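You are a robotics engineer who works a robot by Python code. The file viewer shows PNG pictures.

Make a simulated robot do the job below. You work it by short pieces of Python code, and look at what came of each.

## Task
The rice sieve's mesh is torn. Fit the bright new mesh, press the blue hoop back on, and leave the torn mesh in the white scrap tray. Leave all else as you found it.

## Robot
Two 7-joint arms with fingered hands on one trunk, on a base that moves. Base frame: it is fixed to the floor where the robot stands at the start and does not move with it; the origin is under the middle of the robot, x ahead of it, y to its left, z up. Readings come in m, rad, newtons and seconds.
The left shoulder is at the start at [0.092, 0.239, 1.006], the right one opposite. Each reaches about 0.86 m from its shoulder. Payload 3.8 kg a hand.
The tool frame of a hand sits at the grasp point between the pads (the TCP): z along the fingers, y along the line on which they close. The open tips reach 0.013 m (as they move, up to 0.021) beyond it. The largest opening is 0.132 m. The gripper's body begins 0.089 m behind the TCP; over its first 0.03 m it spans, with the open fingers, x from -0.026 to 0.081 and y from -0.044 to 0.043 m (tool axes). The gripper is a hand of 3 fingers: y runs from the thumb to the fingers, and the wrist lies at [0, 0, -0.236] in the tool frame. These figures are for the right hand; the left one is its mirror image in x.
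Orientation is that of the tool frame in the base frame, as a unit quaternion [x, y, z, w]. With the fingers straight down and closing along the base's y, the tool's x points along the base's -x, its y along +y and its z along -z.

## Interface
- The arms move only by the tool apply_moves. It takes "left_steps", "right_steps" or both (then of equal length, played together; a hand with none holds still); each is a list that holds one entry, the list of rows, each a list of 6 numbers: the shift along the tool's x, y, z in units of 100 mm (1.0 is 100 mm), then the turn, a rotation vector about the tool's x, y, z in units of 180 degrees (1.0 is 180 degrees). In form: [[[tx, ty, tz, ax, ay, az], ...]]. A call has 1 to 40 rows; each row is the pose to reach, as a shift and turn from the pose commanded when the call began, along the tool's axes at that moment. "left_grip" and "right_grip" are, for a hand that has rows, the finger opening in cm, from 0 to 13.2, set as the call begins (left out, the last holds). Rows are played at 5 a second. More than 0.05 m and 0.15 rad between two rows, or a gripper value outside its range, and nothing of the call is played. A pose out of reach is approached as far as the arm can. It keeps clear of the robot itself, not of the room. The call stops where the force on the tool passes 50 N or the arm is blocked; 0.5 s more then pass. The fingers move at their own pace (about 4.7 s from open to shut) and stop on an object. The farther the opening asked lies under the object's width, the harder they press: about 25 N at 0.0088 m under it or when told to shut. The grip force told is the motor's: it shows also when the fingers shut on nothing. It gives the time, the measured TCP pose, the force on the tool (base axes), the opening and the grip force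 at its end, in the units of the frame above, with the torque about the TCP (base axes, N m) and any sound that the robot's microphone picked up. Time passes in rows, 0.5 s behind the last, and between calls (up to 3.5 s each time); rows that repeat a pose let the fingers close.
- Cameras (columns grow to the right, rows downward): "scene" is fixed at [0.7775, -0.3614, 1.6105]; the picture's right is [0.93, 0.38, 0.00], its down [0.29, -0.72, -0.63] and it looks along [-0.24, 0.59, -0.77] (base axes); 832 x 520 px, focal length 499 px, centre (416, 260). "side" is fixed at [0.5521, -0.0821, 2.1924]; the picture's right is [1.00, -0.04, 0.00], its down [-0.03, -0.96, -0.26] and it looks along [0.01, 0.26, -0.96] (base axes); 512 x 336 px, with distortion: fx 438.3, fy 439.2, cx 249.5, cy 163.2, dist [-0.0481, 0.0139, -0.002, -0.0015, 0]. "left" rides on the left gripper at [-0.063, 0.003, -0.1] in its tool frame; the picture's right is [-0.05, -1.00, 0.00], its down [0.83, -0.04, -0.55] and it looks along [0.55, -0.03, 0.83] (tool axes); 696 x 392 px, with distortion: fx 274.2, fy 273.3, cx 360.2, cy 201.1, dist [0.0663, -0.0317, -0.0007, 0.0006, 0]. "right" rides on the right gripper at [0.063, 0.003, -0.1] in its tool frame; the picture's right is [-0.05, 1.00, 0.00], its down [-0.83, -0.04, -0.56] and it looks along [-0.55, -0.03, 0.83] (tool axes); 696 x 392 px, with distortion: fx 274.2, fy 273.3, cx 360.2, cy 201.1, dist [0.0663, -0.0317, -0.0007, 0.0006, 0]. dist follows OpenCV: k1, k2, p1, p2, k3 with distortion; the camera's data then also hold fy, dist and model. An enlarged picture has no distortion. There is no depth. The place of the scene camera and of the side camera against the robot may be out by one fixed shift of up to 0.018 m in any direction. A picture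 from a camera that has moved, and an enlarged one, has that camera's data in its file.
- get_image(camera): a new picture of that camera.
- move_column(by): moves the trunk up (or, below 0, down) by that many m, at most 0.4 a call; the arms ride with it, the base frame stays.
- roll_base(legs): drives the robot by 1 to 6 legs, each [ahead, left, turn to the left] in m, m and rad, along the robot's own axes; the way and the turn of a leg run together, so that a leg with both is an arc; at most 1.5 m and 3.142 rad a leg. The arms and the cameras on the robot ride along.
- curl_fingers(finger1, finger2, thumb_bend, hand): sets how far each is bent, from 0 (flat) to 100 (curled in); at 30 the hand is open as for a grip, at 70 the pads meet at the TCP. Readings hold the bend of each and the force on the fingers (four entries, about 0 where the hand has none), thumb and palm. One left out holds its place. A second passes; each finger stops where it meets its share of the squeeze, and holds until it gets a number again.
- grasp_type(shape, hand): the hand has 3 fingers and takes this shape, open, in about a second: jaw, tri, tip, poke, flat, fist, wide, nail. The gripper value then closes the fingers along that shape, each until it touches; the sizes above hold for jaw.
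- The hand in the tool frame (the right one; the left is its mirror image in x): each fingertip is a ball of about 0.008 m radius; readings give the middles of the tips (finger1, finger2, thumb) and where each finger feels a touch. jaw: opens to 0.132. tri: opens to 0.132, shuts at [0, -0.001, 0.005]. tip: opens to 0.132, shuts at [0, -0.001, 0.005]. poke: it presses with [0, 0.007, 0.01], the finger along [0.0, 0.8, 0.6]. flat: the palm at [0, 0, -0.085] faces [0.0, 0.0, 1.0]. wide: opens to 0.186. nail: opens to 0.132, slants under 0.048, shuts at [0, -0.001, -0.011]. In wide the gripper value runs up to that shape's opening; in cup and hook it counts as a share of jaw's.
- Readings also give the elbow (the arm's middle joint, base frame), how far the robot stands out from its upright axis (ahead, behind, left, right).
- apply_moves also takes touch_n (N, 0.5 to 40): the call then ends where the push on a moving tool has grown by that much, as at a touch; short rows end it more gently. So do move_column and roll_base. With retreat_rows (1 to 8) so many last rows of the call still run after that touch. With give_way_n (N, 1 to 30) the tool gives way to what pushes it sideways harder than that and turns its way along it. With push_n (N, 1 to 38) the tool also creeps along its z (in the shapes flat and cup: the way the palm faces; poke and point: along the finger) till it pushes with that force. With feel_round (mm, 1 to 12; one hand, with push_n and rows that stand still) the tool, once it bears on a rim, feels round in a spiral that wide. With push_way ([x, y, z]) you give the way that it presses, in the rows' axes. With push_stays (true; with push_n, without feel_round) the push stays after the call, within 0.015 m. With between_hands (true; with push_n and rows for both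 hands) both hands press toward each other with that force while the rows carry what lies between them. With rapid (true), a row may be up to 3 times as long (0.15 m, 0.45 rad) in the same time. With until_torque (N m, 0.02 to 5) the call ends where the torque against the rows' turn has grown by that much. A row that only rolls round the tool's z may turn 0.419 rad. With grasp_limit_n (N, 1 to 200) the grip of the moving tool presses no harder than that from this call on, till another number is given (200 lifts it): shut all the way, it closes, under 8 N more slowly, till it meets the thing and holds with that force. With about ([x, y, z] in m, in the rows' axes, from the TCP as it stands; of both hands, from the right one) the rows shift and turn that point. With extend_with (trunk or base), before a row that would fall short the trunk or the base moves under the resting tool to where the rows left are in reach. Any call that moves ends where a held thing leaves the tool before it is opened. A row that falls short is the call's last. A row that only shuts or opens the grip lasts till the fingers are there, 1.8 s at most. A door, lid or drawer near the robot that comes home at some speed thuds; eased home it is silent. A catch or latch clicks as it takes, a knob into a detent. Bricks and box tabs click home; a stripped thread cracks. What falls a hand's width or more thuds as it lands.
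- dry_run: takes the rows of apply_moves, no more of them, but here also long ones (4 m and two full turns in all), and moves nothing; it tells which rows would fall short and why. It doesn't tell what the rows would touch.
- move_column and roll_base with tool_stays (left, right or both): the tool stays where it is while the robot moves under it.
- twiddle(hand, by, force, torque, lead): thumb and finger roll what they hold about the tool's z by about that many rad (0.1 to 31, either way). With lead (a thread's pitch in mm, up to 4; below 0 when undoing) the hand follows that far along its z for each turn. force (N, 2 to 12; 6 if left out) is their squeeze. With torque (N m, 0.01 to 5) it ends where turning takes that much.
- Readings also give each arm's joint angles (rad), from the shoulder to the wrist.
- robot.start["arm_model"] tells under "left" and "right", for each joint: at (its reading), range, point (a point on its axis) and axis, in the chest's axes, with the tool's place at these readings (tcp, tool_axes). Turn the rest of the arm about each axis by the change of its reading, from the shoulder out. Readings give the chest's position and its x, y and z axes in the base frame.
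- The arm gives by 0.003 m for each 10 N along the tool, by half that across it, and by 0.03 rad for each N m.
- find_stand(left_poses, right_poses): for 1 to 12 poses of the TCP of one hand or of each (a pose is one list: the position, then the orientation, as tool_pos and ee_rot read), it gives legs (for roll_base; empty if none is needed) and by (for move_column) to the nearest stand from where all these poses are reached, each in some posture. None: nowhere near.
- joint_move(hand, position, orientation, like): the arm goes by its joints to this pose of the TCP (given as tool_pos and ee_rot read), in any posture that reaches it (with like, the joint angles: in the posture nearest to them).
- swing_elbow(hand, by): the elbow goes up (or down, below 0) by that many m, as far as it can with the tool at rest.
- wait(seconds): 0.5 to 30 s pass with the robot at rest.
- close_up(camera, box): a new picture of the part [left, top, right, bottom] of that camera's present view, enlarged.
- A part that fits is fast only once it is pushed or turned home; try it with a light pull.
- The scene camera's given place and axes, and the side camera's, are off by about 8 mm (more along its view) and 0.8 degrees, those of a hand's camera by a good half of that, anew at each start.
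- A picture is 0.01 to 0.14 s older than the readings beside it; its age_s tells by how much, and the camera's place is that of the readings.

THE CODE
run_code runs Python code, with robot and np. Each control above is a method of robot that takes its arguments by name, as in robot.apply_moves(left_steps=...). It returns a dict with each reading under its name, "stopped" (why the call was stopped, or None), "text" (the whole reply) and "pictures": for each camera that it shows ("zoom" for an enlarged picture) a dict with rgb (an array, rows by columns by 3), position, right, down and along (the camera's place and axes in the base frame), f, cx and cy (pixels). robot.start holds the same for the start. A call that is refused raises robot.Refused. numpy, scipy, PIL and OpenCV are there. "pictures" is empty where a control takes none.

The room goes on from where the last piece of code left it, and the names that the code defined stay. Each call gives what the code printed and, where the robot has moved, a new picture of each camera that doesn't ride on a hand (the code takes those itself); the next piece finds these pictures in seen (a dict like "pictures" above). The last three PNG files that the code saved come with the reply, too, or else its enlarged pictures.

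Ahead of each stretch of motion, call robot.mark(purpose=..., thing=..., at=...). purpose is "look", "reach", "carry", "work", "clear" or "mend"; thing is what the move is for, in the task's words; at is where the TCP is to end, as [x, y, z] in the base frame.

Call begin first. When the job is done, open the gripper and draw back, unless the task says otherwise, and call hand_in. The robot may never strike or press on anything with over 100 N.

Request:
begin()

```text
The code runs in /workdir/runs/start0.
t: 0.0
left_tool_pos: [0.3333, 0.51, 1.0179]
left_ee_rot: [0.0, 1.0, 0.0, 0.0]
left_contact_force: [-0.2, -0.2, 0.0]
left_torque: [0.0, 0.01, -0.01]
left_gripper_width: 0.1319
left_finger_force: 0.1
left_shape: jaw
left_bend: [30.0, 30.0, 30.0]
left_finger forces: [0.1, 0.0, 0.0, 0.0, 0.0, 0.0]
left_fingertips: [[-0.0116, 0.0742, 0.0051], [0.0114, 0.0736, 0.0042], [0.0001, -0.0749, 0.0039]]
left_joint angles: [1.175, 2.553, -0.688, 1.765, -0.78, 1.566, -1.667]
left_elbow: [0.0381, 0.4611, 1.2349]
right_tool_pos: [0.3725, 0.01, 1.0196]
right_ee_rot: [0.003, 1.0, 0.0, 0.0]
right_contact_force: [-0.3, -0.8, -0.9]
right_torque: [0.02, 0.02, -0.01]
right_gripper_width: 0.1319
right_finger_force: 0.1
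right_shape: jaw
right_bend: [30.0, 30.0, 30.0]
right_finger forces: [0.0, 0.0, 0.0, 0.0, 0.1, 0.0]
right_fingertips: [[0.0118, 0.074, 0.0045], [-0.0117, 0.0749, 0.0053], [-0.0002, -0.0752, 0.0038]]
right_joint angles: [2.349, 0.682, -0.901, 1.806, 1.993, -1.967, 0.225]
right_elbow: [0.4063, -0.2566, 1.1274]
trunk travel left (down, up): [-0.315, 0.166]
robot x, y, heading: [0.0023, 0.0012, 0.004]
stands out: [0.473, 0.286, 0.594, 0.323]
chest position: [0.0528, 0.001, 1.0172]
chest axes: [[0.8519, 0.0, -0.5237], [0.0, 1.0, 0.0], [0.5237, 0.0, 0.8519]]
at 0 s; pictures: scene, side
```

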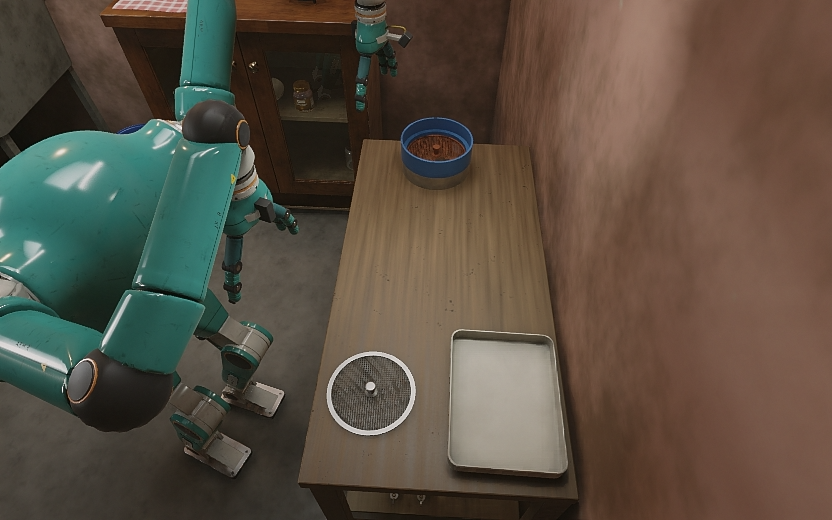

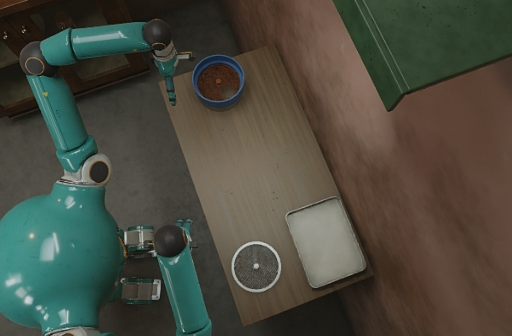

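```python
print(robot.start.keys())
for k,v in robot.start['pictures'].items():
    print(k,{a:b for a,b in v.items() if a!='rgb'})
print(robot.start['arm_model'])
r1=robot.close_up(camera='scene',box=[380,100,500,200])
r2=robot.close_up(camera='side',box=[180,45,260,120])
r3=robot.close_up(camera='scene',box=[310,335,440,450])
print(r1['text'])
for k,v in r1['pictures'].items():
    print(k,{a:b for a,b in v.items() if a!='rgb'},v['rgb'].shape)
```

```text
dict_keys(['stopped', 'text', 't', 'left_tool_pos', 'left_ee_rot', 'left_contact_force', 'left_torque', 'left_gripper_width', 'left_finger_force', 'left_shape', 'left_bend', 'left_finger forces', 'left_fingertips', 'left_joint angles', 'left_elbow', 'right_tool_pos', 'right_ee_rot', 'right_contact_force', 'right_torque', 'right_gripper_width', 'right_finger_force', 'right_shape', 'right_bend', 'right_finger forces', 'right_fingertips', 'right_joint angles', 'right_elbow', 'trunk travel left (down, up)', 'robot x, y, heading', 'stands out', 'chest position', 'chest axes', 'pictures', 'arm_model'])
scene {'position': array([ 0.7775, -0.3614,  1.6105]), 'right': array([0.926 , 0.3776, 0.    ]), 'down': array([ 0.2925, -0.7173, -0.6324]), 'along': array([-0.2388,  0.5856, -0.7747]), 'f': 498.9, 'cx': 416.0, 'cy': 260.0, 'age_s': 0.094}
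right {'position': array([0.3089, 0.0133, 1.1208]), 'right': array([0.0546, 0.9985, 0.0019]), 'down': array([ 0.8298, -0.0464,  0.5561]), 'along': array([ 0.5554, -0.0287, -0.8311]), 'f': 274.2, 'cx': 360.2, 'cy': 201.1, 'fy': 273.3, 'dist': array([ 0.0663, -0.0317, -0.0007,  0.0006,  0.    ]), 'model': 'radial', 'age_s': 0.07}
left {'position': array([0.3963, 0.5141, 1.1177]), 'right': array([ 0.0525, -0.9986, -0.0018]), 'down': array([-0.8302, -0.0447,  0.5557]), 'along': array([-0.5549, -0.0277, -0.8314]), 'f': 274.2, 'cx': 360.2, 'cy': 201.1, 'fy': 273.3, 'dist': array([ 0.0663, -0.0317, -0.0007,  0.0006,  0.    ]), 'model': 'radial', 'age_s': 0.085}
side {'position': array([ 0.5521, -0.0821,  2.1924]), 'right': array([ 0.9994, -0.0359,  0.    ]), 'down': array([-0.0346, -0.9641, -0.2633]), 'along': array([ 0.0094,  0.2632, -0.9647]), 'f': 438.3, 'cx': 249.5, 'cy': 163.2, 'fy': 439.2, 'dist': array([-0.0481,  0.0139, -0.002 , -0.0015,  0.    ]), 'model': 'radial', 'age_s': 0.084}
{'left': {'at': [1.17478, 2.55411, -0.68818, 1.76418, -0.78051, 1.56608, -1.66679], 'range': [[-1.15192, 2.96706], [-0.40143, 2.56563], [-2.56563, 2.56563], [0.03491, 2.51327], [-2.86234, 2.86234], [-2.00713, 2.00713], [-3.00197, 3.00197]], 'point': [[0.02, 0.1739, 0.0], [0.0388, 0.2392, 0.012], [-0.0175, 0.3039, 0.0566], [-0.1267, 0.4616, 0.1791], [-0.0584, 0.4915, 0.2453], [0.1137, 0.5109, 0.3501], [0.1425, 0.5109, 0.3032]], 'axis': [[0.0, -0.9553, -0.2955], [0.3858, -0.2726, 0.8814], [0.5825, -0.6689, -0.4619], [0.3076, 0.7074, -0.6364], [-0.8503, -0.0959, -0.5175], [-0.0819, 0.9954, -0.0498], [-0.524, -0.0005, 0.8517]], 'slides': [False, False, False, False, False, False, False], 'tcp': [0.2375, 0.511, 0.1488], 'tool_axes': [[-0.8517, 0.0, -0.524], [-0.0003, 1.0, 0.0004], [0.524, 0.0005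, -0.8517]]}, 'right': {'at': [2.34921, 0.68207, -0.89989, 1.80607, 1.99352, -1.96664, 0.22585], 'range': [[-1.15192, 2.96706], [-0.40143, 2.56563], [-2.56563, 2.56563], [0.03491, 2.51327], [-2.86234, 2.86234], [-2.00713, 2.00713], [-3.00197, 3.00197]], 'point': [[0.02, -0.1739, 0.0], [0.0345, -0.2327, 0.0332], [0.0984, -0.2485, 0.104], [0.2408, -0.2592, 0.2813], [0.2223, -0.1721, 0.3263], [0.1462, 0.0099, 0.3713], [0.175, 0.0099, 0.3244]], 'axis': [[0.0, -0.9553, 0.2955], [0.7022, -0.2104, -0.6802], [0.6607, -0.1636, 0.7326], [-0.715, -0.4344, 0.5478], [-0.3763, 0.8995, 0.2221], [0.8306, 0.2214, 0.5109], [0.5238, 0.0008, -0.8519]], 'slides': [False, False, False, False, False, False, False], 'tcp': [0.27, 0.0101, 0.1699], 'tool_axes': [[-0.8519, 0.0026, -0.5238], [0.0018, 1.0, 0.0021], [0.5238, 0.0008, -0.8519]]}}
5.20 times; it has an f, cx and cy of its own
zoom {'position': array([ 0.7775, -0.3614,  1.6105]), 'right': array([0.926 , 0.3776, 0.    ]), 'down': array([ 0.2925, -0.7173, -0.6324]), 'along': array([-0.2388,  0.5856, -0.7747]), 'f': 2594.1, 'cx': 291.2, 'cy': 832.0, 'age_s': 0.094} (520, 832, 3)
at 0 s; pictures: 002_zoom.png, 003_zoom.png, 004_zoom.png
```

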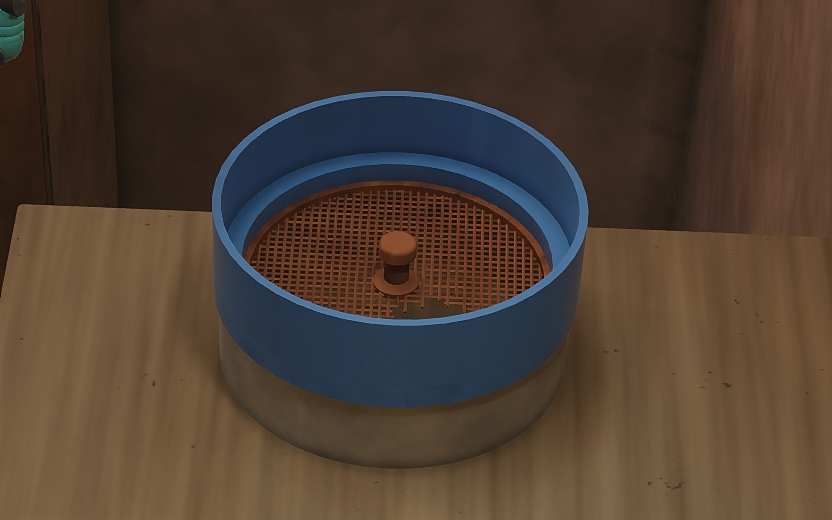

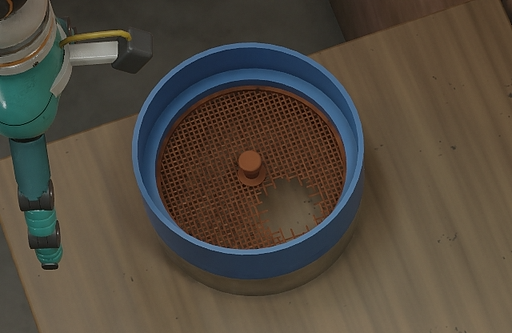

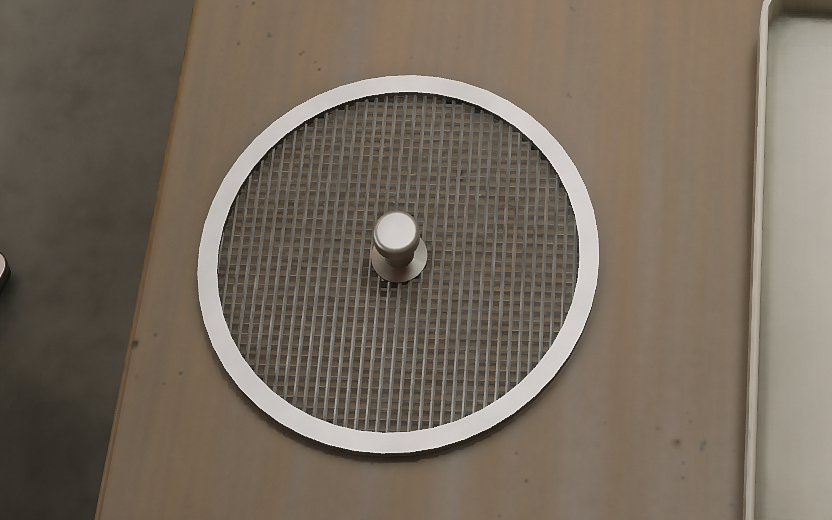

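```python
from PIL import Image
import cv2
Z={}
Z['sc_sieve']=r1['pictures']['zoom'];Z['si_sieve']=r2['pictures']['zoom'];Z['sc_new']=r3['pictures']['zoom']
r4=robot.close_up(camera='side',box=[215,230,300,300]);Z['si_new']=r4['pictures']['zoom']
L=robot.get_image(camera='left')['pictures']['left'];R_=robot.get_image(camera='right')['pictures']['right']
Image.fromarray(Z['si_new']['rgb']).resize((1024,672),Image.LANCZOS).save('a.png')
Image.fromarray(L['rgb']).save('b.png');Image.fromarray(R_['rgb']).save('c.png')
for k,v in Z.items():
    print(k,{a:b for a,b in v.items() if a!='rgb'},v['rgb'].shape)
```

```text
sc_sieve {'position': array([ 0.7775, -0.3614,  1.6105]), 'right': array([0.926 , 0.3776, 0.    ]), 'down': array([ 0.2925, -0.7173, -0.6324]), 'along': array([-0.2388,  0.5856, -0.7747]), 'f': 2594.1, 'cx': 291.2, 'cy': 832.0, 'age_s': 0.094} (520, 832, 3)
si_sieve {'position': array([ 0.5521, -0.0821,  2.1924]), 'right': array([ 0.9994, -0.0359,  0.    ]), 'down': array([-0.0346, -0.9641, -0.2633]), 'along': array([ 0.0094,  0.2632, -0.9647]), 'f': 1942.9, 'cx': 386.9, 'cy': 523.8, 'age_s': 0.084} (333, 512, 3)
sc_new {'position': array([ 0.7775, -0.3614,  1.6105]), 'right': array([0.926 , 0.3776, 0.    ]), 'down': array([ 0.2925, -0.7173, -0.6324]), 'along': array([-0.2388,  0.5856, -0.7747]), 'f': 2255.7, 'cx': 601.4, 'cy': -339.1, 'age_s': 0.094} (520, 832, 3)
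si_new {'position': array([ 0.5521, -0.0821,  2.1924]), 'right': array([ 0.9994, -0.0359,  0.    ]), 'down': array([-0.0346, -0.9641, -0.2633]), 'along': array([ 0.0094,  0.2632, -0.9647]), 'f': 2063.3, 'cx': 217.5, 'cy': -314.7, 'age_s': 0.084} (333, 512, 3)
at 0 s; pictures: a.png, b.png, c.png
```

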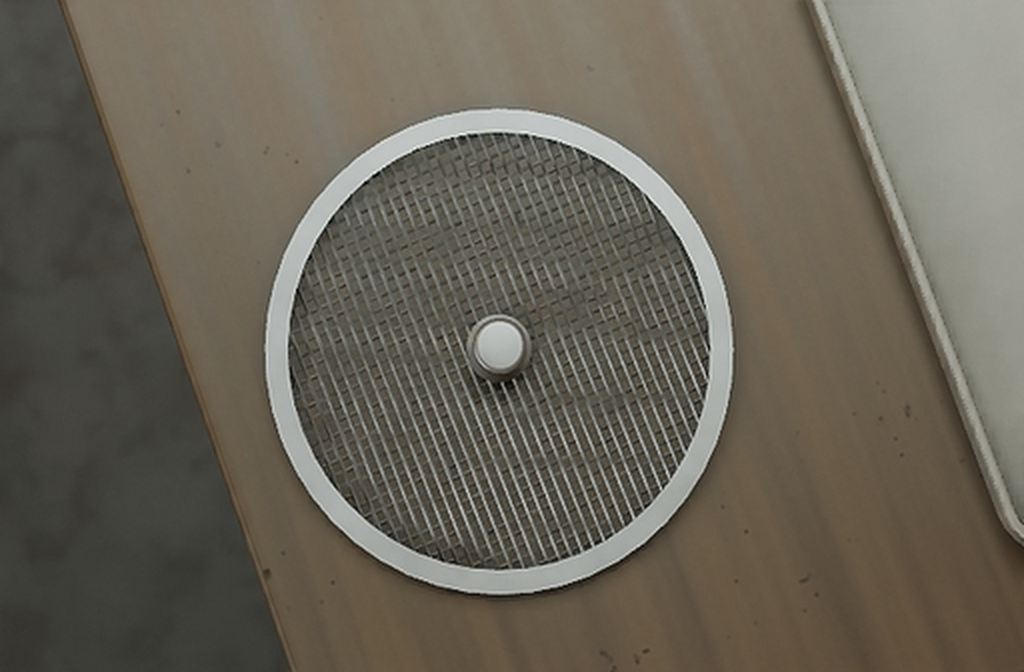

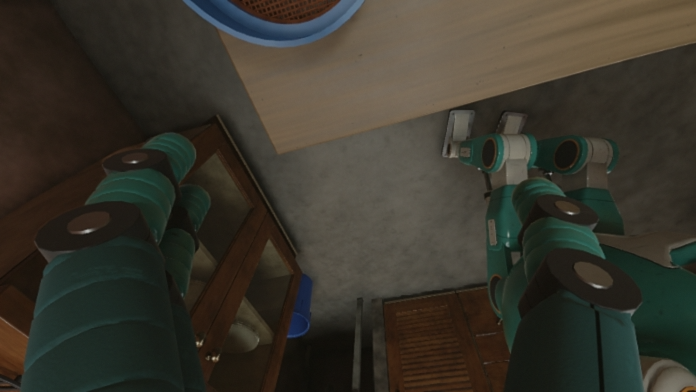

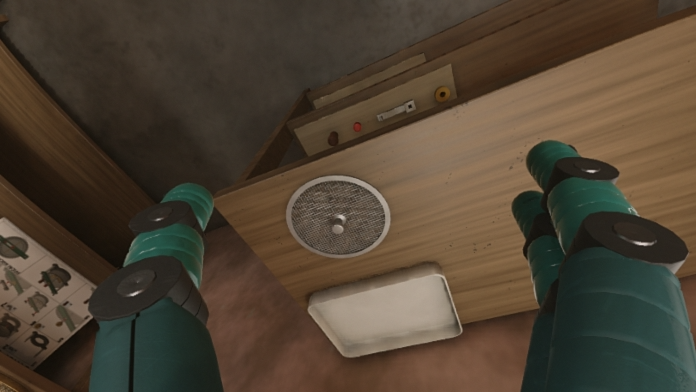

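```python
def ray(p,u,v):
    if 'dist' in p:
        K=np.array([[p['f'],0,p['cx']],[0,p['fy'],p['cy']],[0,0,1]])
        x,y=cv2.undistortPoints(np.array([[[u,v]]],float),K,np.array(p['dist']))[0,0]
    else:
        x=(u-p['cx'])/p['f'];y=(v-p['cy'])/p['f']
    d=np.array(p['right'])*x+np.array(p['down'])*y+np.array(p['along'])
    return np.array(p['position']),d/np.linalg.norm(d)
def proj(p,X):
    X=np.atleast_2d(X)-p['position']
    c=np.stack([X@p['right'],X@p['down'],X@p['along']],1)
    if 'dist' in p:
        K=np.array([[p['f'],0,p['cx']],[0,p['fy'],p['cy']],[0,0,1]])
        return cv2.projectPoints(c,np.zeros(3),np.zeros(3),K,np.array(p['dist']))[0][:,0]
    return np.stack([c[:,0]/c[:,2]*p['f']+p['cx'],c[:,1]/c[:,2]*p['f']+p['cy']],1)
def tri(*rs):
    A=np.zeros((3,3));b=np.zeros(3)
    for o,d in rs:
        M=np.eye(3)-np.outer(d,d);A+=M;b+=M@o
    X=np.linalg.solve(A,b)
    return X,[round(float(np.linalg.norm(np.cross(X-o,d))),4) for o,d in rs]
def onz(p,u,v,z):
    o,d=ray(p,u,v);return o+d*(z-o[2])/d[2]
np.set_printoptions(precision=4,suppress=True)
P0=robot.start['pictures']
print('old knob',tri(ray(Z['sc_sieve'],398,243),ray(Z['si_sieve'],249.5,160)))
print('new knob',tri(ray(Z['sc_new'],396.5,230),ray(Z['si_new'],249.5,172.5)))
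print('new knob',tri(ray(Z['sc_new'],396.5,230),ray(Z['si_new'],249.5,172.5),ray(R_,338,229.5)))
print('corner NL',tri(ray(Z['sc_sieve'],20,205),ray(L,277,153)))
print('corner NR',tri(ray(P0['scene'],299,483),ray(P0['side'],243,325),ray(R_,213,197)))
r=robot.close_up(camera='right',box=[275,165,400,270]);Z['r_new']=r['pictures']['zoom']
r=robot.close_up(camera='right',box=[0,200,120,392]);
r=robot.close_up(camera='left',box=[170,0,380,120]);Z['l_sieve']=r['pictures']['zoom']
```

```text
old knob (array([0.4629, 0.5681, 0.848 ]), [0.01, 0.01])
new knob (array([ 0.5692, -0.0392,  0.8088]), [0.007, 0.007])
new knob (array([ 0.5689, -0.0366,  0.8042]), [0.0082, 0.0061, 0.0033])
corner NL (array([0.227 , 0.622 , 0.7597]), [0.0047, 0.0047])
corner NR (array([ 0.5232, -0.2158,  0.7716]), [0.0067, 0.0086, 0.0019])
at 0 s; pictures: 008_zoom.png, 009_zoom.png, 010_zoom.png
```

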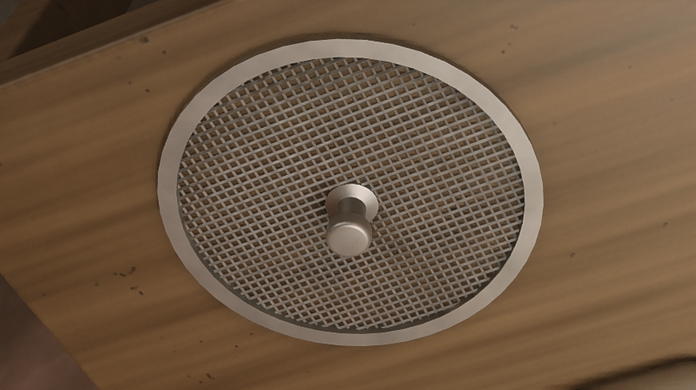

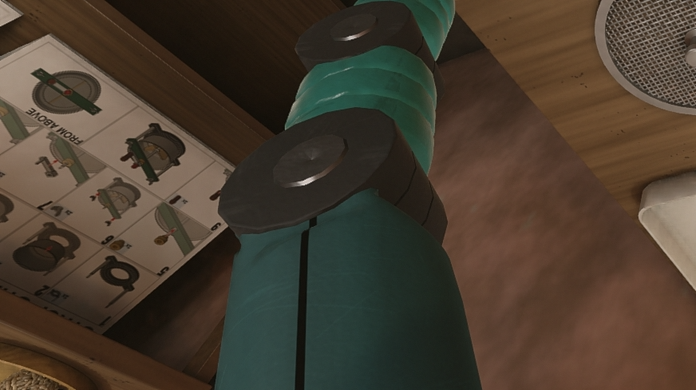

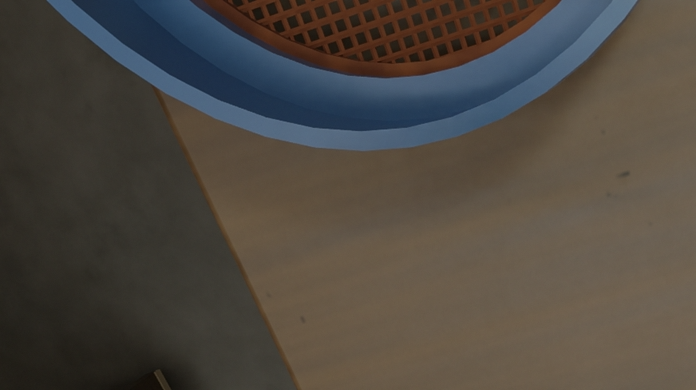

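```python
def zoom(cam,box,name):
    r=robot.close_up(camera=cam,box=box);Z[name]=r['pictures']['zoom'];return Z[name]
from scipy.spatial.transform import Rotation as Rot
S=robot.start
def tips(S,h):
    return np.array(S[h+'_tool_pos'])+Rot.from_quat(S[h+'_ee_rot']).apply(np.array(S[h+'_fingertips']))
def show(p,name,pts=None,s=1,curves=None):
    im=np.ascontiguousarray(p['rgb']).copy()
    if s!=1: im=cv2.resize(im,None,fx=s,fy=s,interpolation=cv2.INTER_CUBIC)
    if pts is not None:
        for u,v in proj(p,np.array(pts)):
            cv2.drawMarker(im,(int(round((u+.5)*s-.5)),int(round((v+.5)*s-.5))),(255,255,0),cv2.MARKER_CROSS,9,1)
    if curves is not None:
        for c in curves:
            for u,v in proj(p,c):
                if abs(u)<5000 and abs(v)<5000: cv2.circle(im,(int(round((u+.5)*s-.5)),int(round((v+.5)*s-.5))),1,(255,255,0),-1)
    Image.fromarray(im).save(name)
zoom('scene',[320,30,440,120],'sc_lh');zoom('scene',[190,190,330,320],'sc_rh');zoom('side',[150,200,230,260],'si_rh')
show(Z['sc_lh'],'a.png',tips(S,'left'));show(Z['sc_rh'],'b.png',tips(S,'right'));show(Z['si_sieve'],'c.png',tips(S,'left'),2)
```

```text
at 0 s; pictures: a.png, b.png, c.png
```

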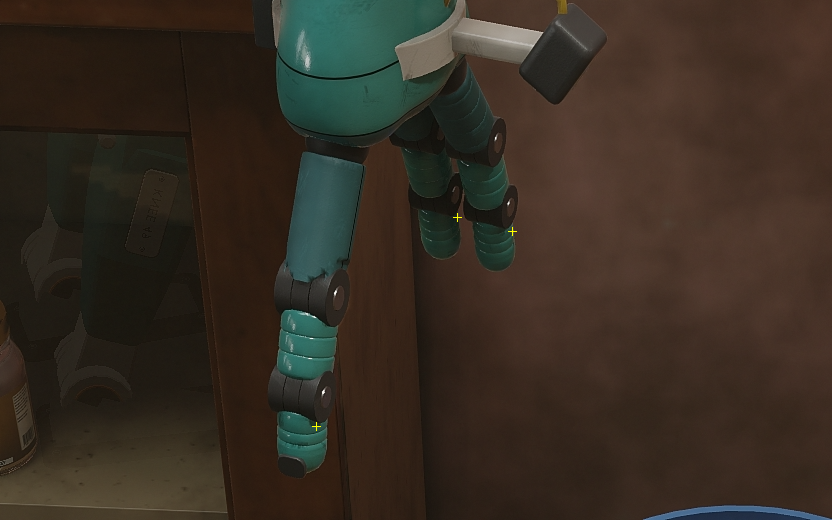

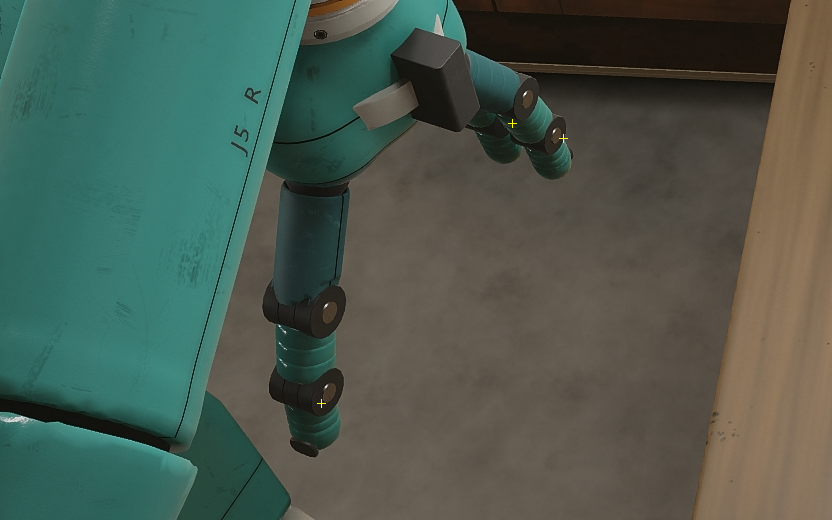

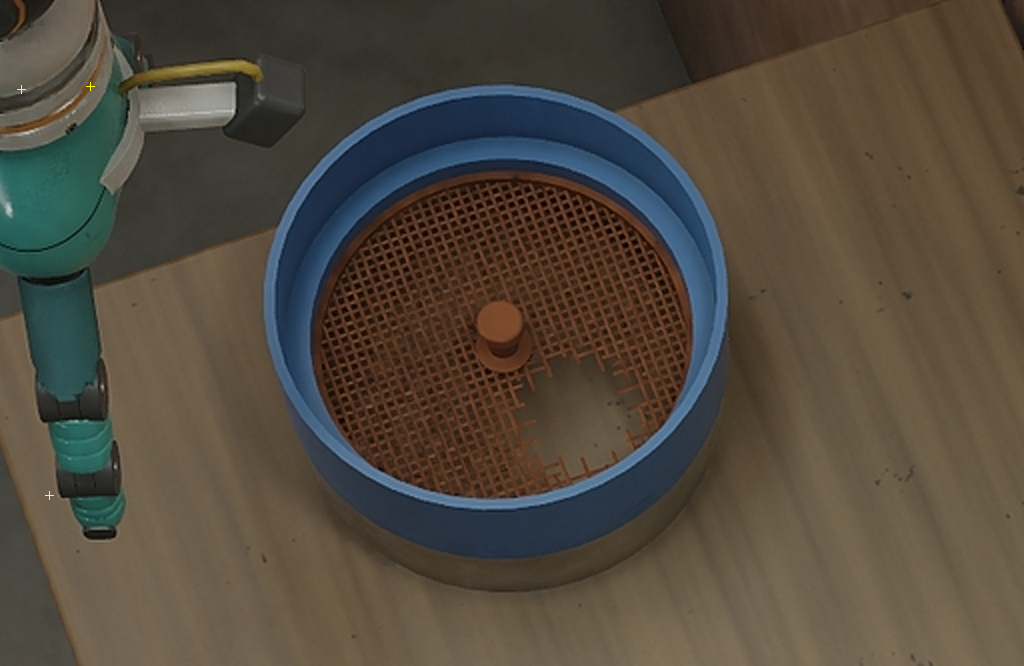

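```python
zoom('left',[220,0,520,170],'l_tab');zoom('right',[380,130,560,280],'r_tab');zoom('scene',[340,220,560,350],'sc_tab');zoom('side',[200,140,320,220],'si_tab')
def enh(p,name,s=1.5):
    im=p['rgb'].astype(float);im=np.clip((im-im.mean())*1.8+130,0,255).astype(np.uint8)
    Image.fromarray(cv2.resize(im,None,fx=s,fy=s,interpolation=cv2.INTER_CUBIC)).save(name)
enh(Z['r_tab'],'a.png',2);enh(Z['sc_tab'],'b.png',2);enh(Z['si_tab'],'c.png',2)
```

```text
at 0 s; pictures: a.png, b.png, c.png
```

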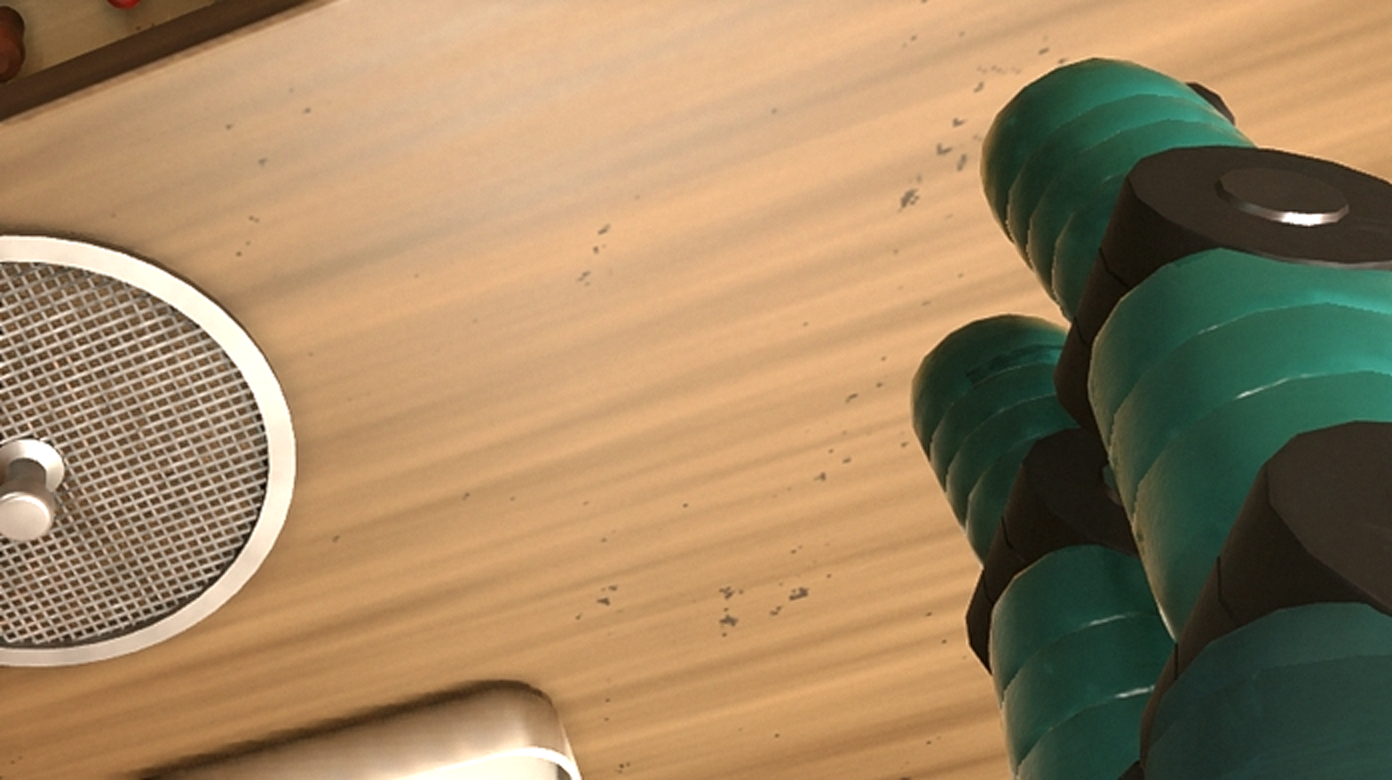

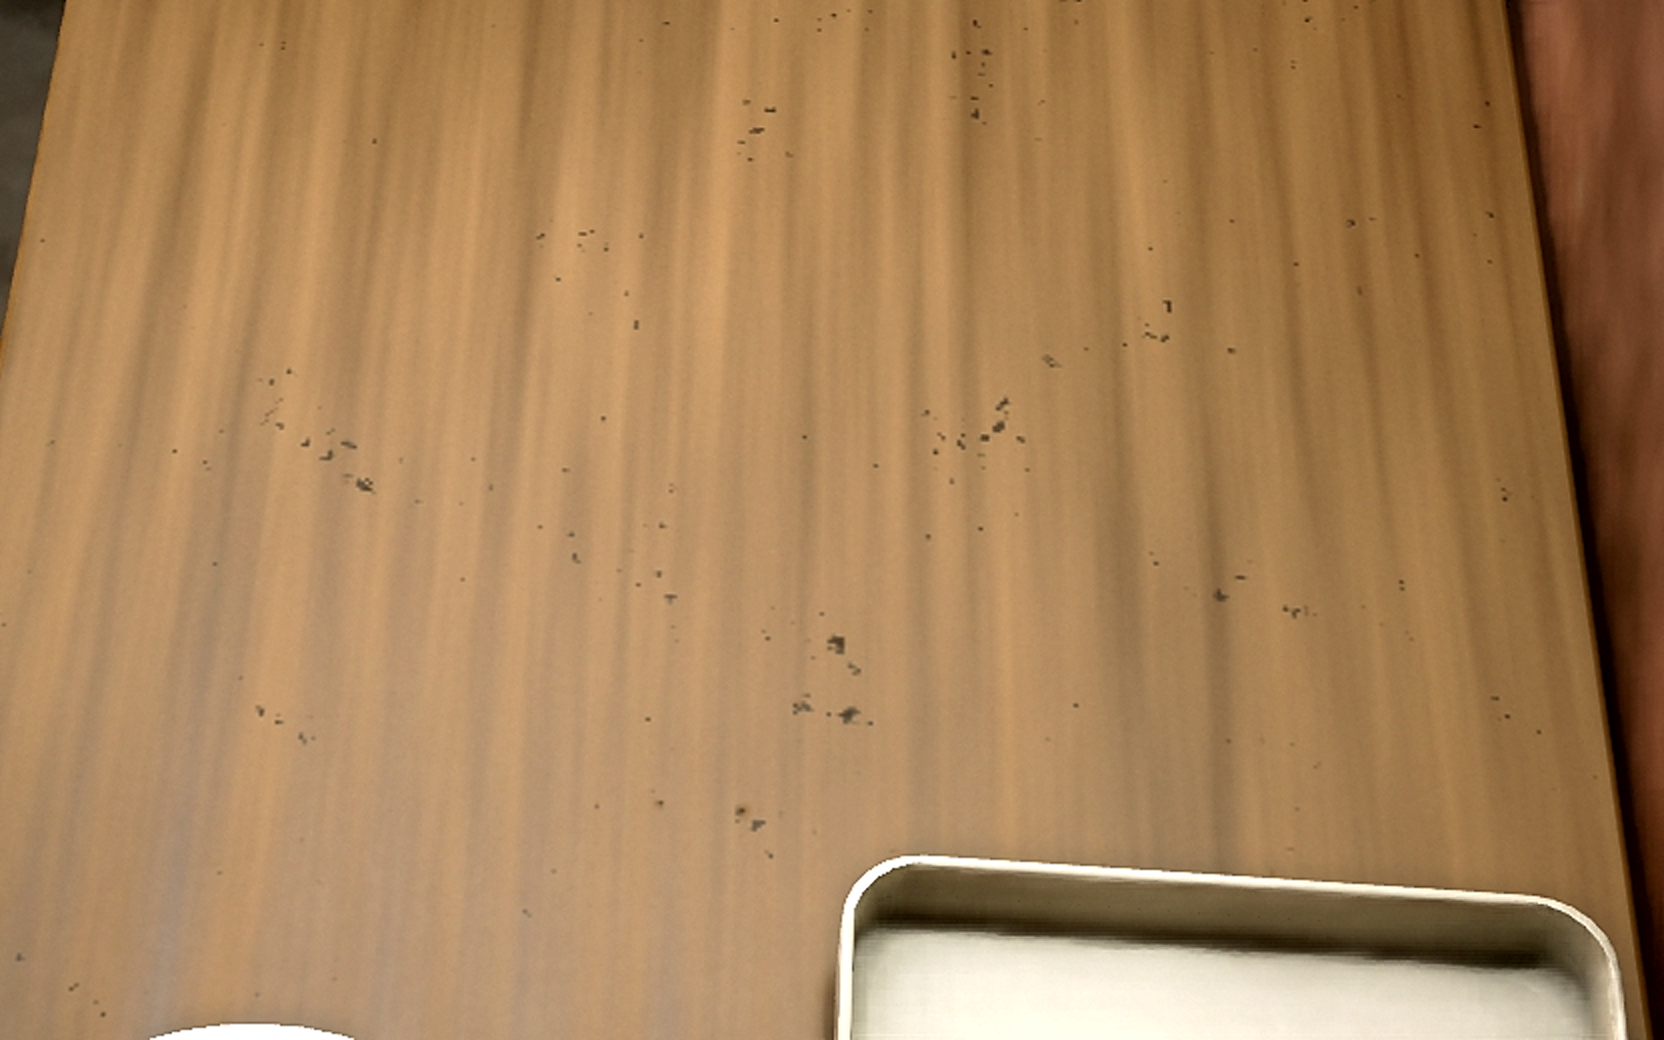

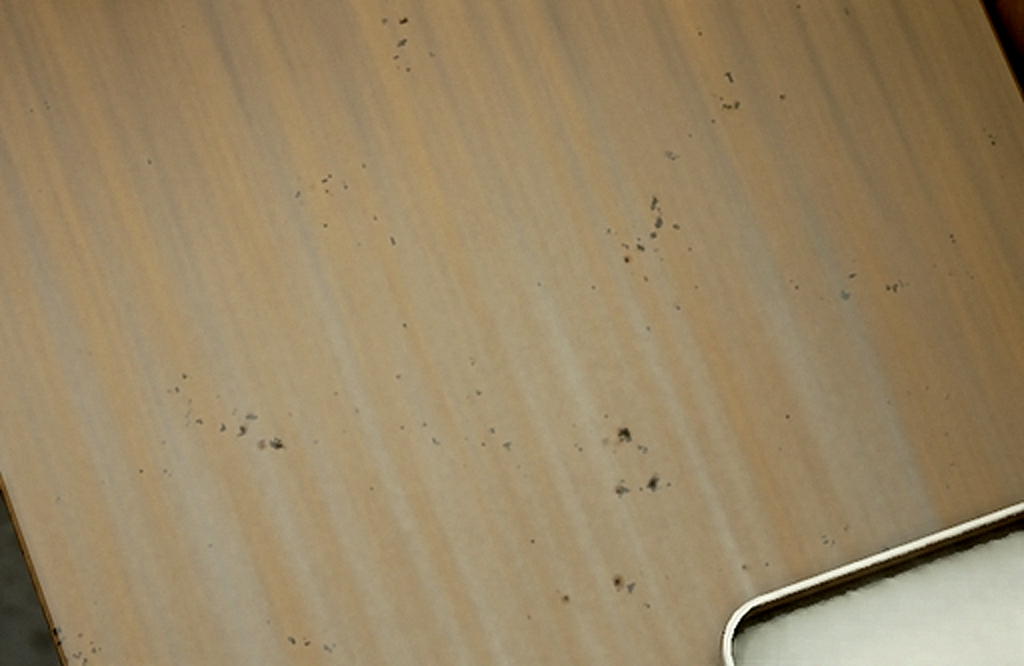

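```python
zoom('scene',[340,120,540,245],'sc_tab2')
enh(Z['l_tab'],'a.png',2);enh(Z['sc_tab2'],'b.png',2);show(Z['si_rh'],'c.png',tips(S,'right'),2)
```

```text
at 0 s; pictures: a.png, b.png, c.png
```

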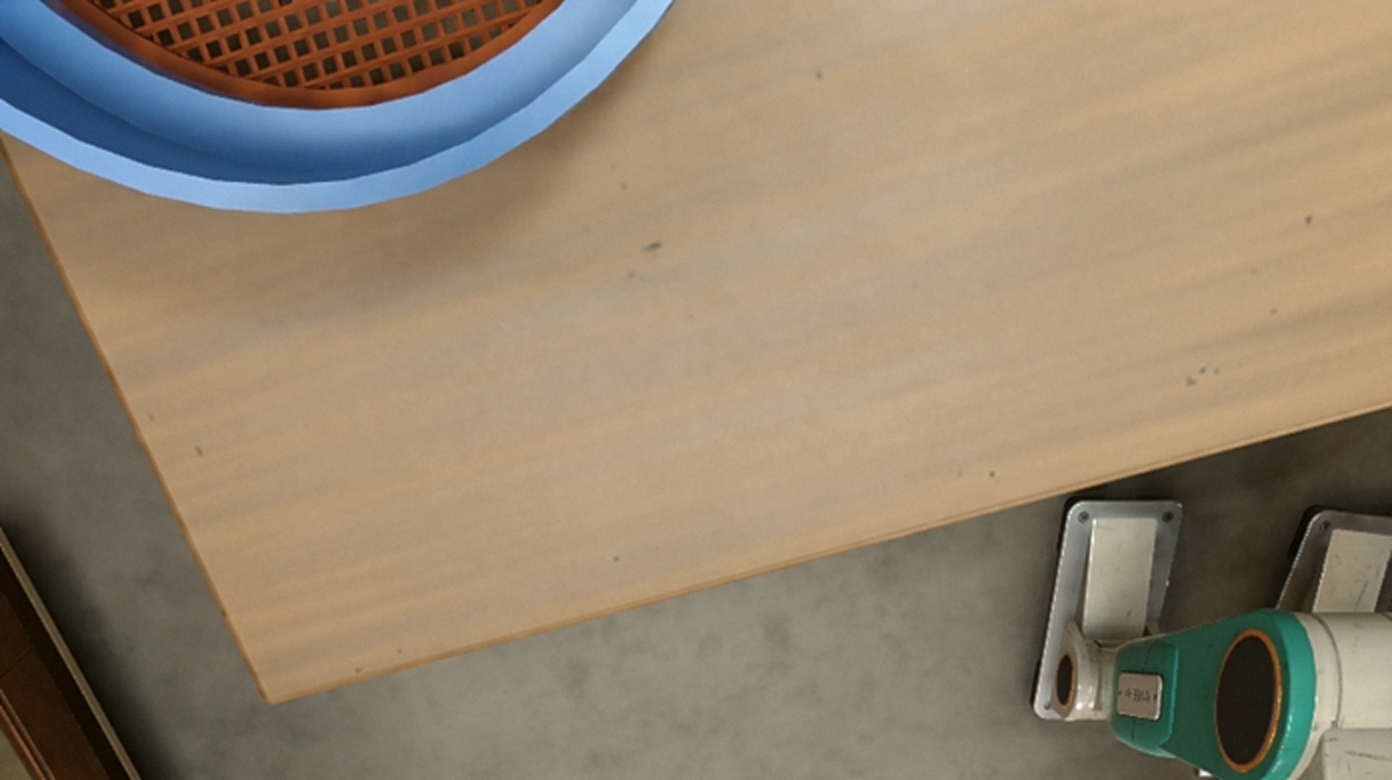

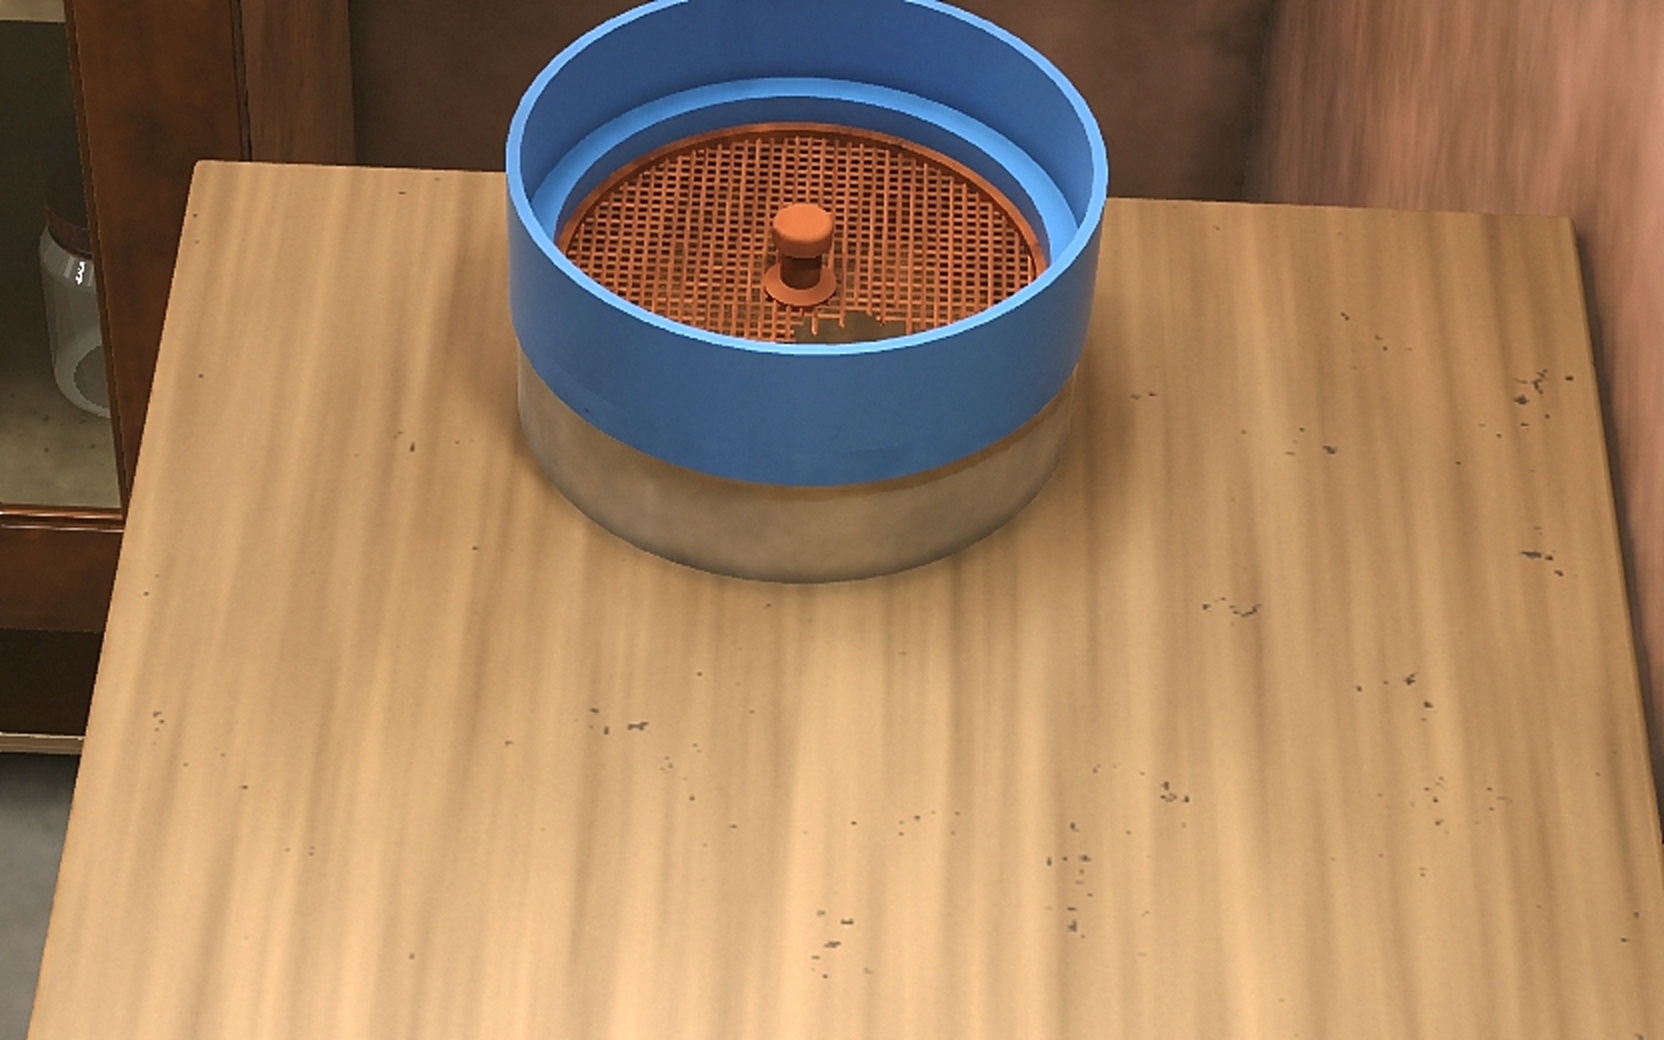

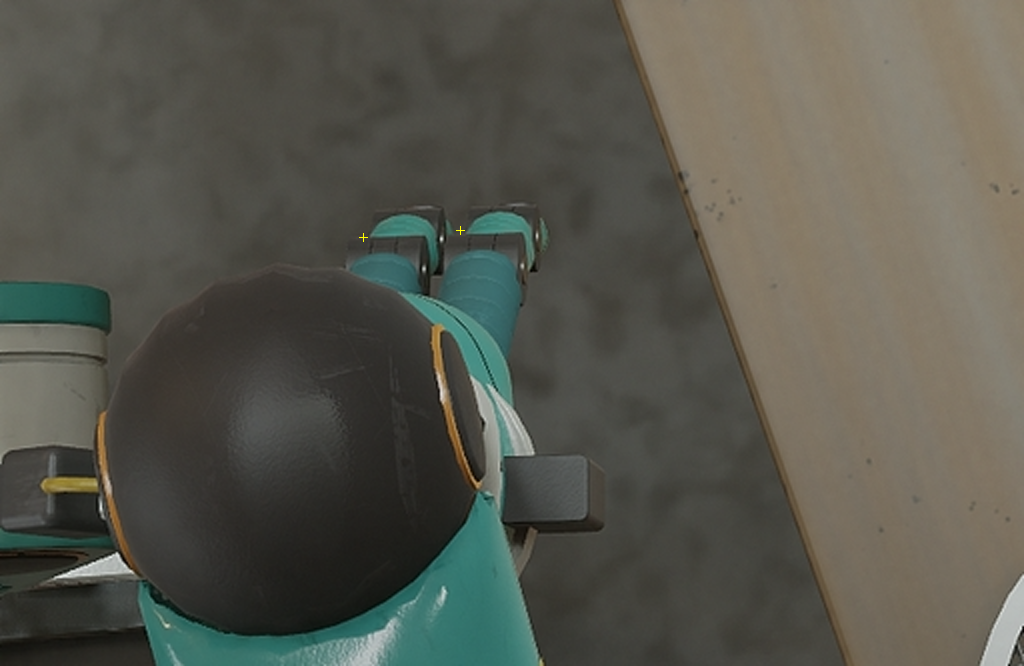

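```python
from scipy.optimize import least_squares
Z['l_0']=L;Z['r_0']=R_;Z['sc_0']=P0['scene'];Z['si_0']=P0['side']
CAMS=['sc','si','l','r']
def corr(p,e):
    B=np.stack([p['right'],p['down'],p['along']],1)
    U,_,Vt=np.linalg.svd(B);B=U@Vt
    B0=p.get('B0',B)
    B2=Rot.from_rotvec(B0@e[3:]).as_matrix()@B
    q=dict(p);q['position']=p['position']+B0@e[:3];q['right'],q['down'],q['along']=B2.T
    return q
for k in ['l_tab','r_tab','l_0','r_0']: print(k,Z[k]['along'],Z[k]['f'],Z[k]['cx'],Z[k]['cy'])
def h(u,v,s=2): return ((u+.5)/s-.5,(v+.5)/s-.5)
table_pts=[
 {'r_tab':h(798,594),'sc_tab':h(837,643),'si_tab':h(625,434)},
 {'r_tab':h(728,621),'sc_tab':h(850,714),'si_tab':h(653,483)},
 {'r_tab':h(909,197),'sc_tab':h(364,485),'si_tab':h(278,444)},
 {'r_tab':h(603,230),'sc_tab':h(260,711),'si_tab':h(292,640),'si_rh':h(994,188)},
 {'r_tab':h(604,601),'sc_tab':h(757,825),'si_tab':h(631,588)},
 {'r_tab':h(262,161),'sc_tab':h(19,958),'si_rh':h(916,499)},
 {'r_tab':h(822,477),'sc_tab':h(671,598),'si_tab':h(507,445)},
 {'sc_tab':h(1220,596),'si_tab':h(845,295)},
 {'sc_tab':h(1167,305),'si_tab':h(729,77)},
 {'sc_tab':h(770,110),'si_tab':h(404,20),'sc_tab2':h(847,921)},
 {'l_tab':h(654,246),'sc_tab2':h(412,447),'si_sieve':h(263,557)},
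 {'l_tab':h(819,74),'sc_tab2':h(475,548),'si_sieve':h(353,634)},
 {'l_tab':h(199,451),'sc_tab2':h(402,192),'si_sieve':h(134,304)},
 {'l_tab':h(616,558),'sc_tab2':h(201,376)},
 {'l_tab':h(992,474),'sc_tab2':h(146,593)},
 {'l_tab':h(1309,219),'sc_tab2':h(244,787)},
 {'sc_tab2':h(1330,450),'si_sieve':h(907,295)},
]
free_pts=[
 {'sc_sieve':(398,243),'si_sieve':(249.5,160)},
 {'sc_new':(396.5,230),'si_new':(249.5,172.5),'r_new':(349,240)},
]
tl=tips(S,'left');tr=tips(S,'right')
known=[('sc_lh',(495,252),tl[0]),('sc_lh',(440,241),tl[1]),('sc_lh',(302,452),tl[2]),
 ('sc_rh',(552,161),tr[1]),('sc_rh',(502,145),tr[0]),('sc_rh',(315,428),tr[2]),('si_sieve',h(99,509),tl[2]),('si_rh',h(519,234),tr[1])]
def BA(table_pts,free_pts,known):
    nt=len(table_pts);nf=len(free_pts)
    x0=np.concatenate([np.zeros(27),[0.77]]+[onz(Z[list(t)[0]],*list(t.values())[0],0.77)[:2] for t in table_pts]+[tri(*[ray(Z[k],*uv) for k,uv in t.items()])[0] for t in free_pts])
    def res(x):
        E={c:x[6*i:6*i+6] for i,c in enumerate(CAMS)};sh=x[24:27];z0=x[27]
        C={}
        def cam(k):
            if k not in C:
                c=k.split('_')[0];C[k]=corr(Z[k],E[c])
                if c in('sc','si'):C[k]['position']=C[k]['position']+sh
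            return C[k]
        r=[]
        for i,t in enumerate(table_pts):
            X=np.r_[x[28+2*i:30+2*i],z0]
            for k,uv in t.items(): r+=list((proj(cam(k),X)[0]-uv)/1.0)
        for i,t in enumerate(free_pts):
            X=x[28+2*nt+3*i:31+2*nt+3*i]
            for k,uv in t.items(): r+=list((proj(cam(k),X)[0]-uv)/1.5)
        for k,uv,X in known: r+=list((proj(cam(k),X)[0]-uv)/3)
        for c in CAMS:
            s=1 if c in('sc','si') else .55
            r+=list(E[c][:3]/(np.array([.005,.005,.008])*s))+list(E[c][3:]/(.009*s))
        r+=list(sh/.009)
        return np.array(r)
    o=least_squares(res,x0,x_scale=0.01)
    cov=np.linalg.inv(o.jac.T@o.jac)
    print('rms',np.sqrt(np.mean(o.fun**2)),'max',np.abs(o.fun).max(),'z0',o.x[27],np.sqrt(cov[27,27]))
    print(o.x[:24].reshape(4,6),o.x[24:27]);print(o.x[28+2*nt:].reshape(-1,3),np.sqrt(np.diag(cov))[28+2*nt:])
    return o
o=BA(table_pts,free_pts,known);print(o.fun.round(1))
CAL=o.x[:27].copy()
def C(k):
    c=k.split('_')[0];i=CAMS.index(c);q=corr(Z[k],CAL[6*i:6*i+6])
    if c in('sc','si'):q['position']=q['position']+CAL[24:27]
    return q
```

```text
l_tab [-0.5549 -0.0277 -0.8314] 644.0 326.2 461.1
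r_tab [ 0.5554 -0.0287 -0.8311] 713.2 69.1 184.5
l_0 [-0.5549 -0.0277 -0.8314] 274.2 360.2 201.1
r_0 [ 0.5554 -0.0287 -0.8311] 274.2 360.2 201.1
rms 0.3241634766740857 max 1.0894132912902137 z0 0.7826273553261806 0.002003127863664362
[[-0.0002 -0.0013  0.0012 -0.001   0.0096  0.0007]
 [-0.001  -0.0002 -0.0049 -0.0016 -0.0048 -0.0028]
 [ 0.0004  0.0013  0.0031 -0.0018  0.0022 -0.0029]
 [-0.0005 -0.0013  0.003   0.0026 -0.0016  0.0008]] [-0.0057  0.0028  0.0077]
[[ 0.4563  0.579   0.8472]
 [ 0.5628 -0.0337  0.8084]] [0.0013 0.0029 0.0028 0.0013 0.0012 0.0021]
[ 0.4 -0.2  0.1  0.3  0.   0.3  0.4 -0.1 -0.2  0.1  0.4  0.2 -0.2  0.7
  0.1 -0.1 -1.1 -0.2  0.1 -0.3 -0.   0.1  0.   0.2  0.3 -0.  -0.4 -0.1
  0.1 -0.1  0.  -0.2  0.3 -0.   0.1  0.1 -0.1  0.3 -0.3 -0.  -0.2 -0.4
  0.4 -0.1  0.  -0.2  0.1  0.3  0.1  0.1 -0.2 -0.   0.1 -0.2 -0.3  0.2
  0.1  0.1 -0.1  0.1  0.   0.1  0.1  0.1 -0.1 -0.1 -0.  -0.2 -0.   0.4
  0.1  0.2  0.3  0.4 -0.1 -0.5  0.1  0.   0.1 -0.2 -0.1 -0.2 -0.2  0.
  0.  -0.  -0.1 -0.1 -0.  -0.   0.1 -0.  -0.1  0.   0.1 -0.1 -0.3  0.2
  0.4 -1.  -0.3  0.   0.   0.7  0.1 -0.2 -0.7 -0.2  0.8 -0.   0.5 -0.
 -0.6  0.3 -0.4 -0.3 -0.3 -0.  -0.  -0.3  0.2 -0.1  1.1  0.1 -0.2 -0.
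 -0.6 -0.2 -0.5 -0.3  0.2  0.5  0.7 -0.4  0.4 -0.6 -0.2 -0.5  0.7  0.5
 -0.3  0.2 -0.6  0.3  0.9]
at 0 s; pictures: none, as the robot has not moved
```

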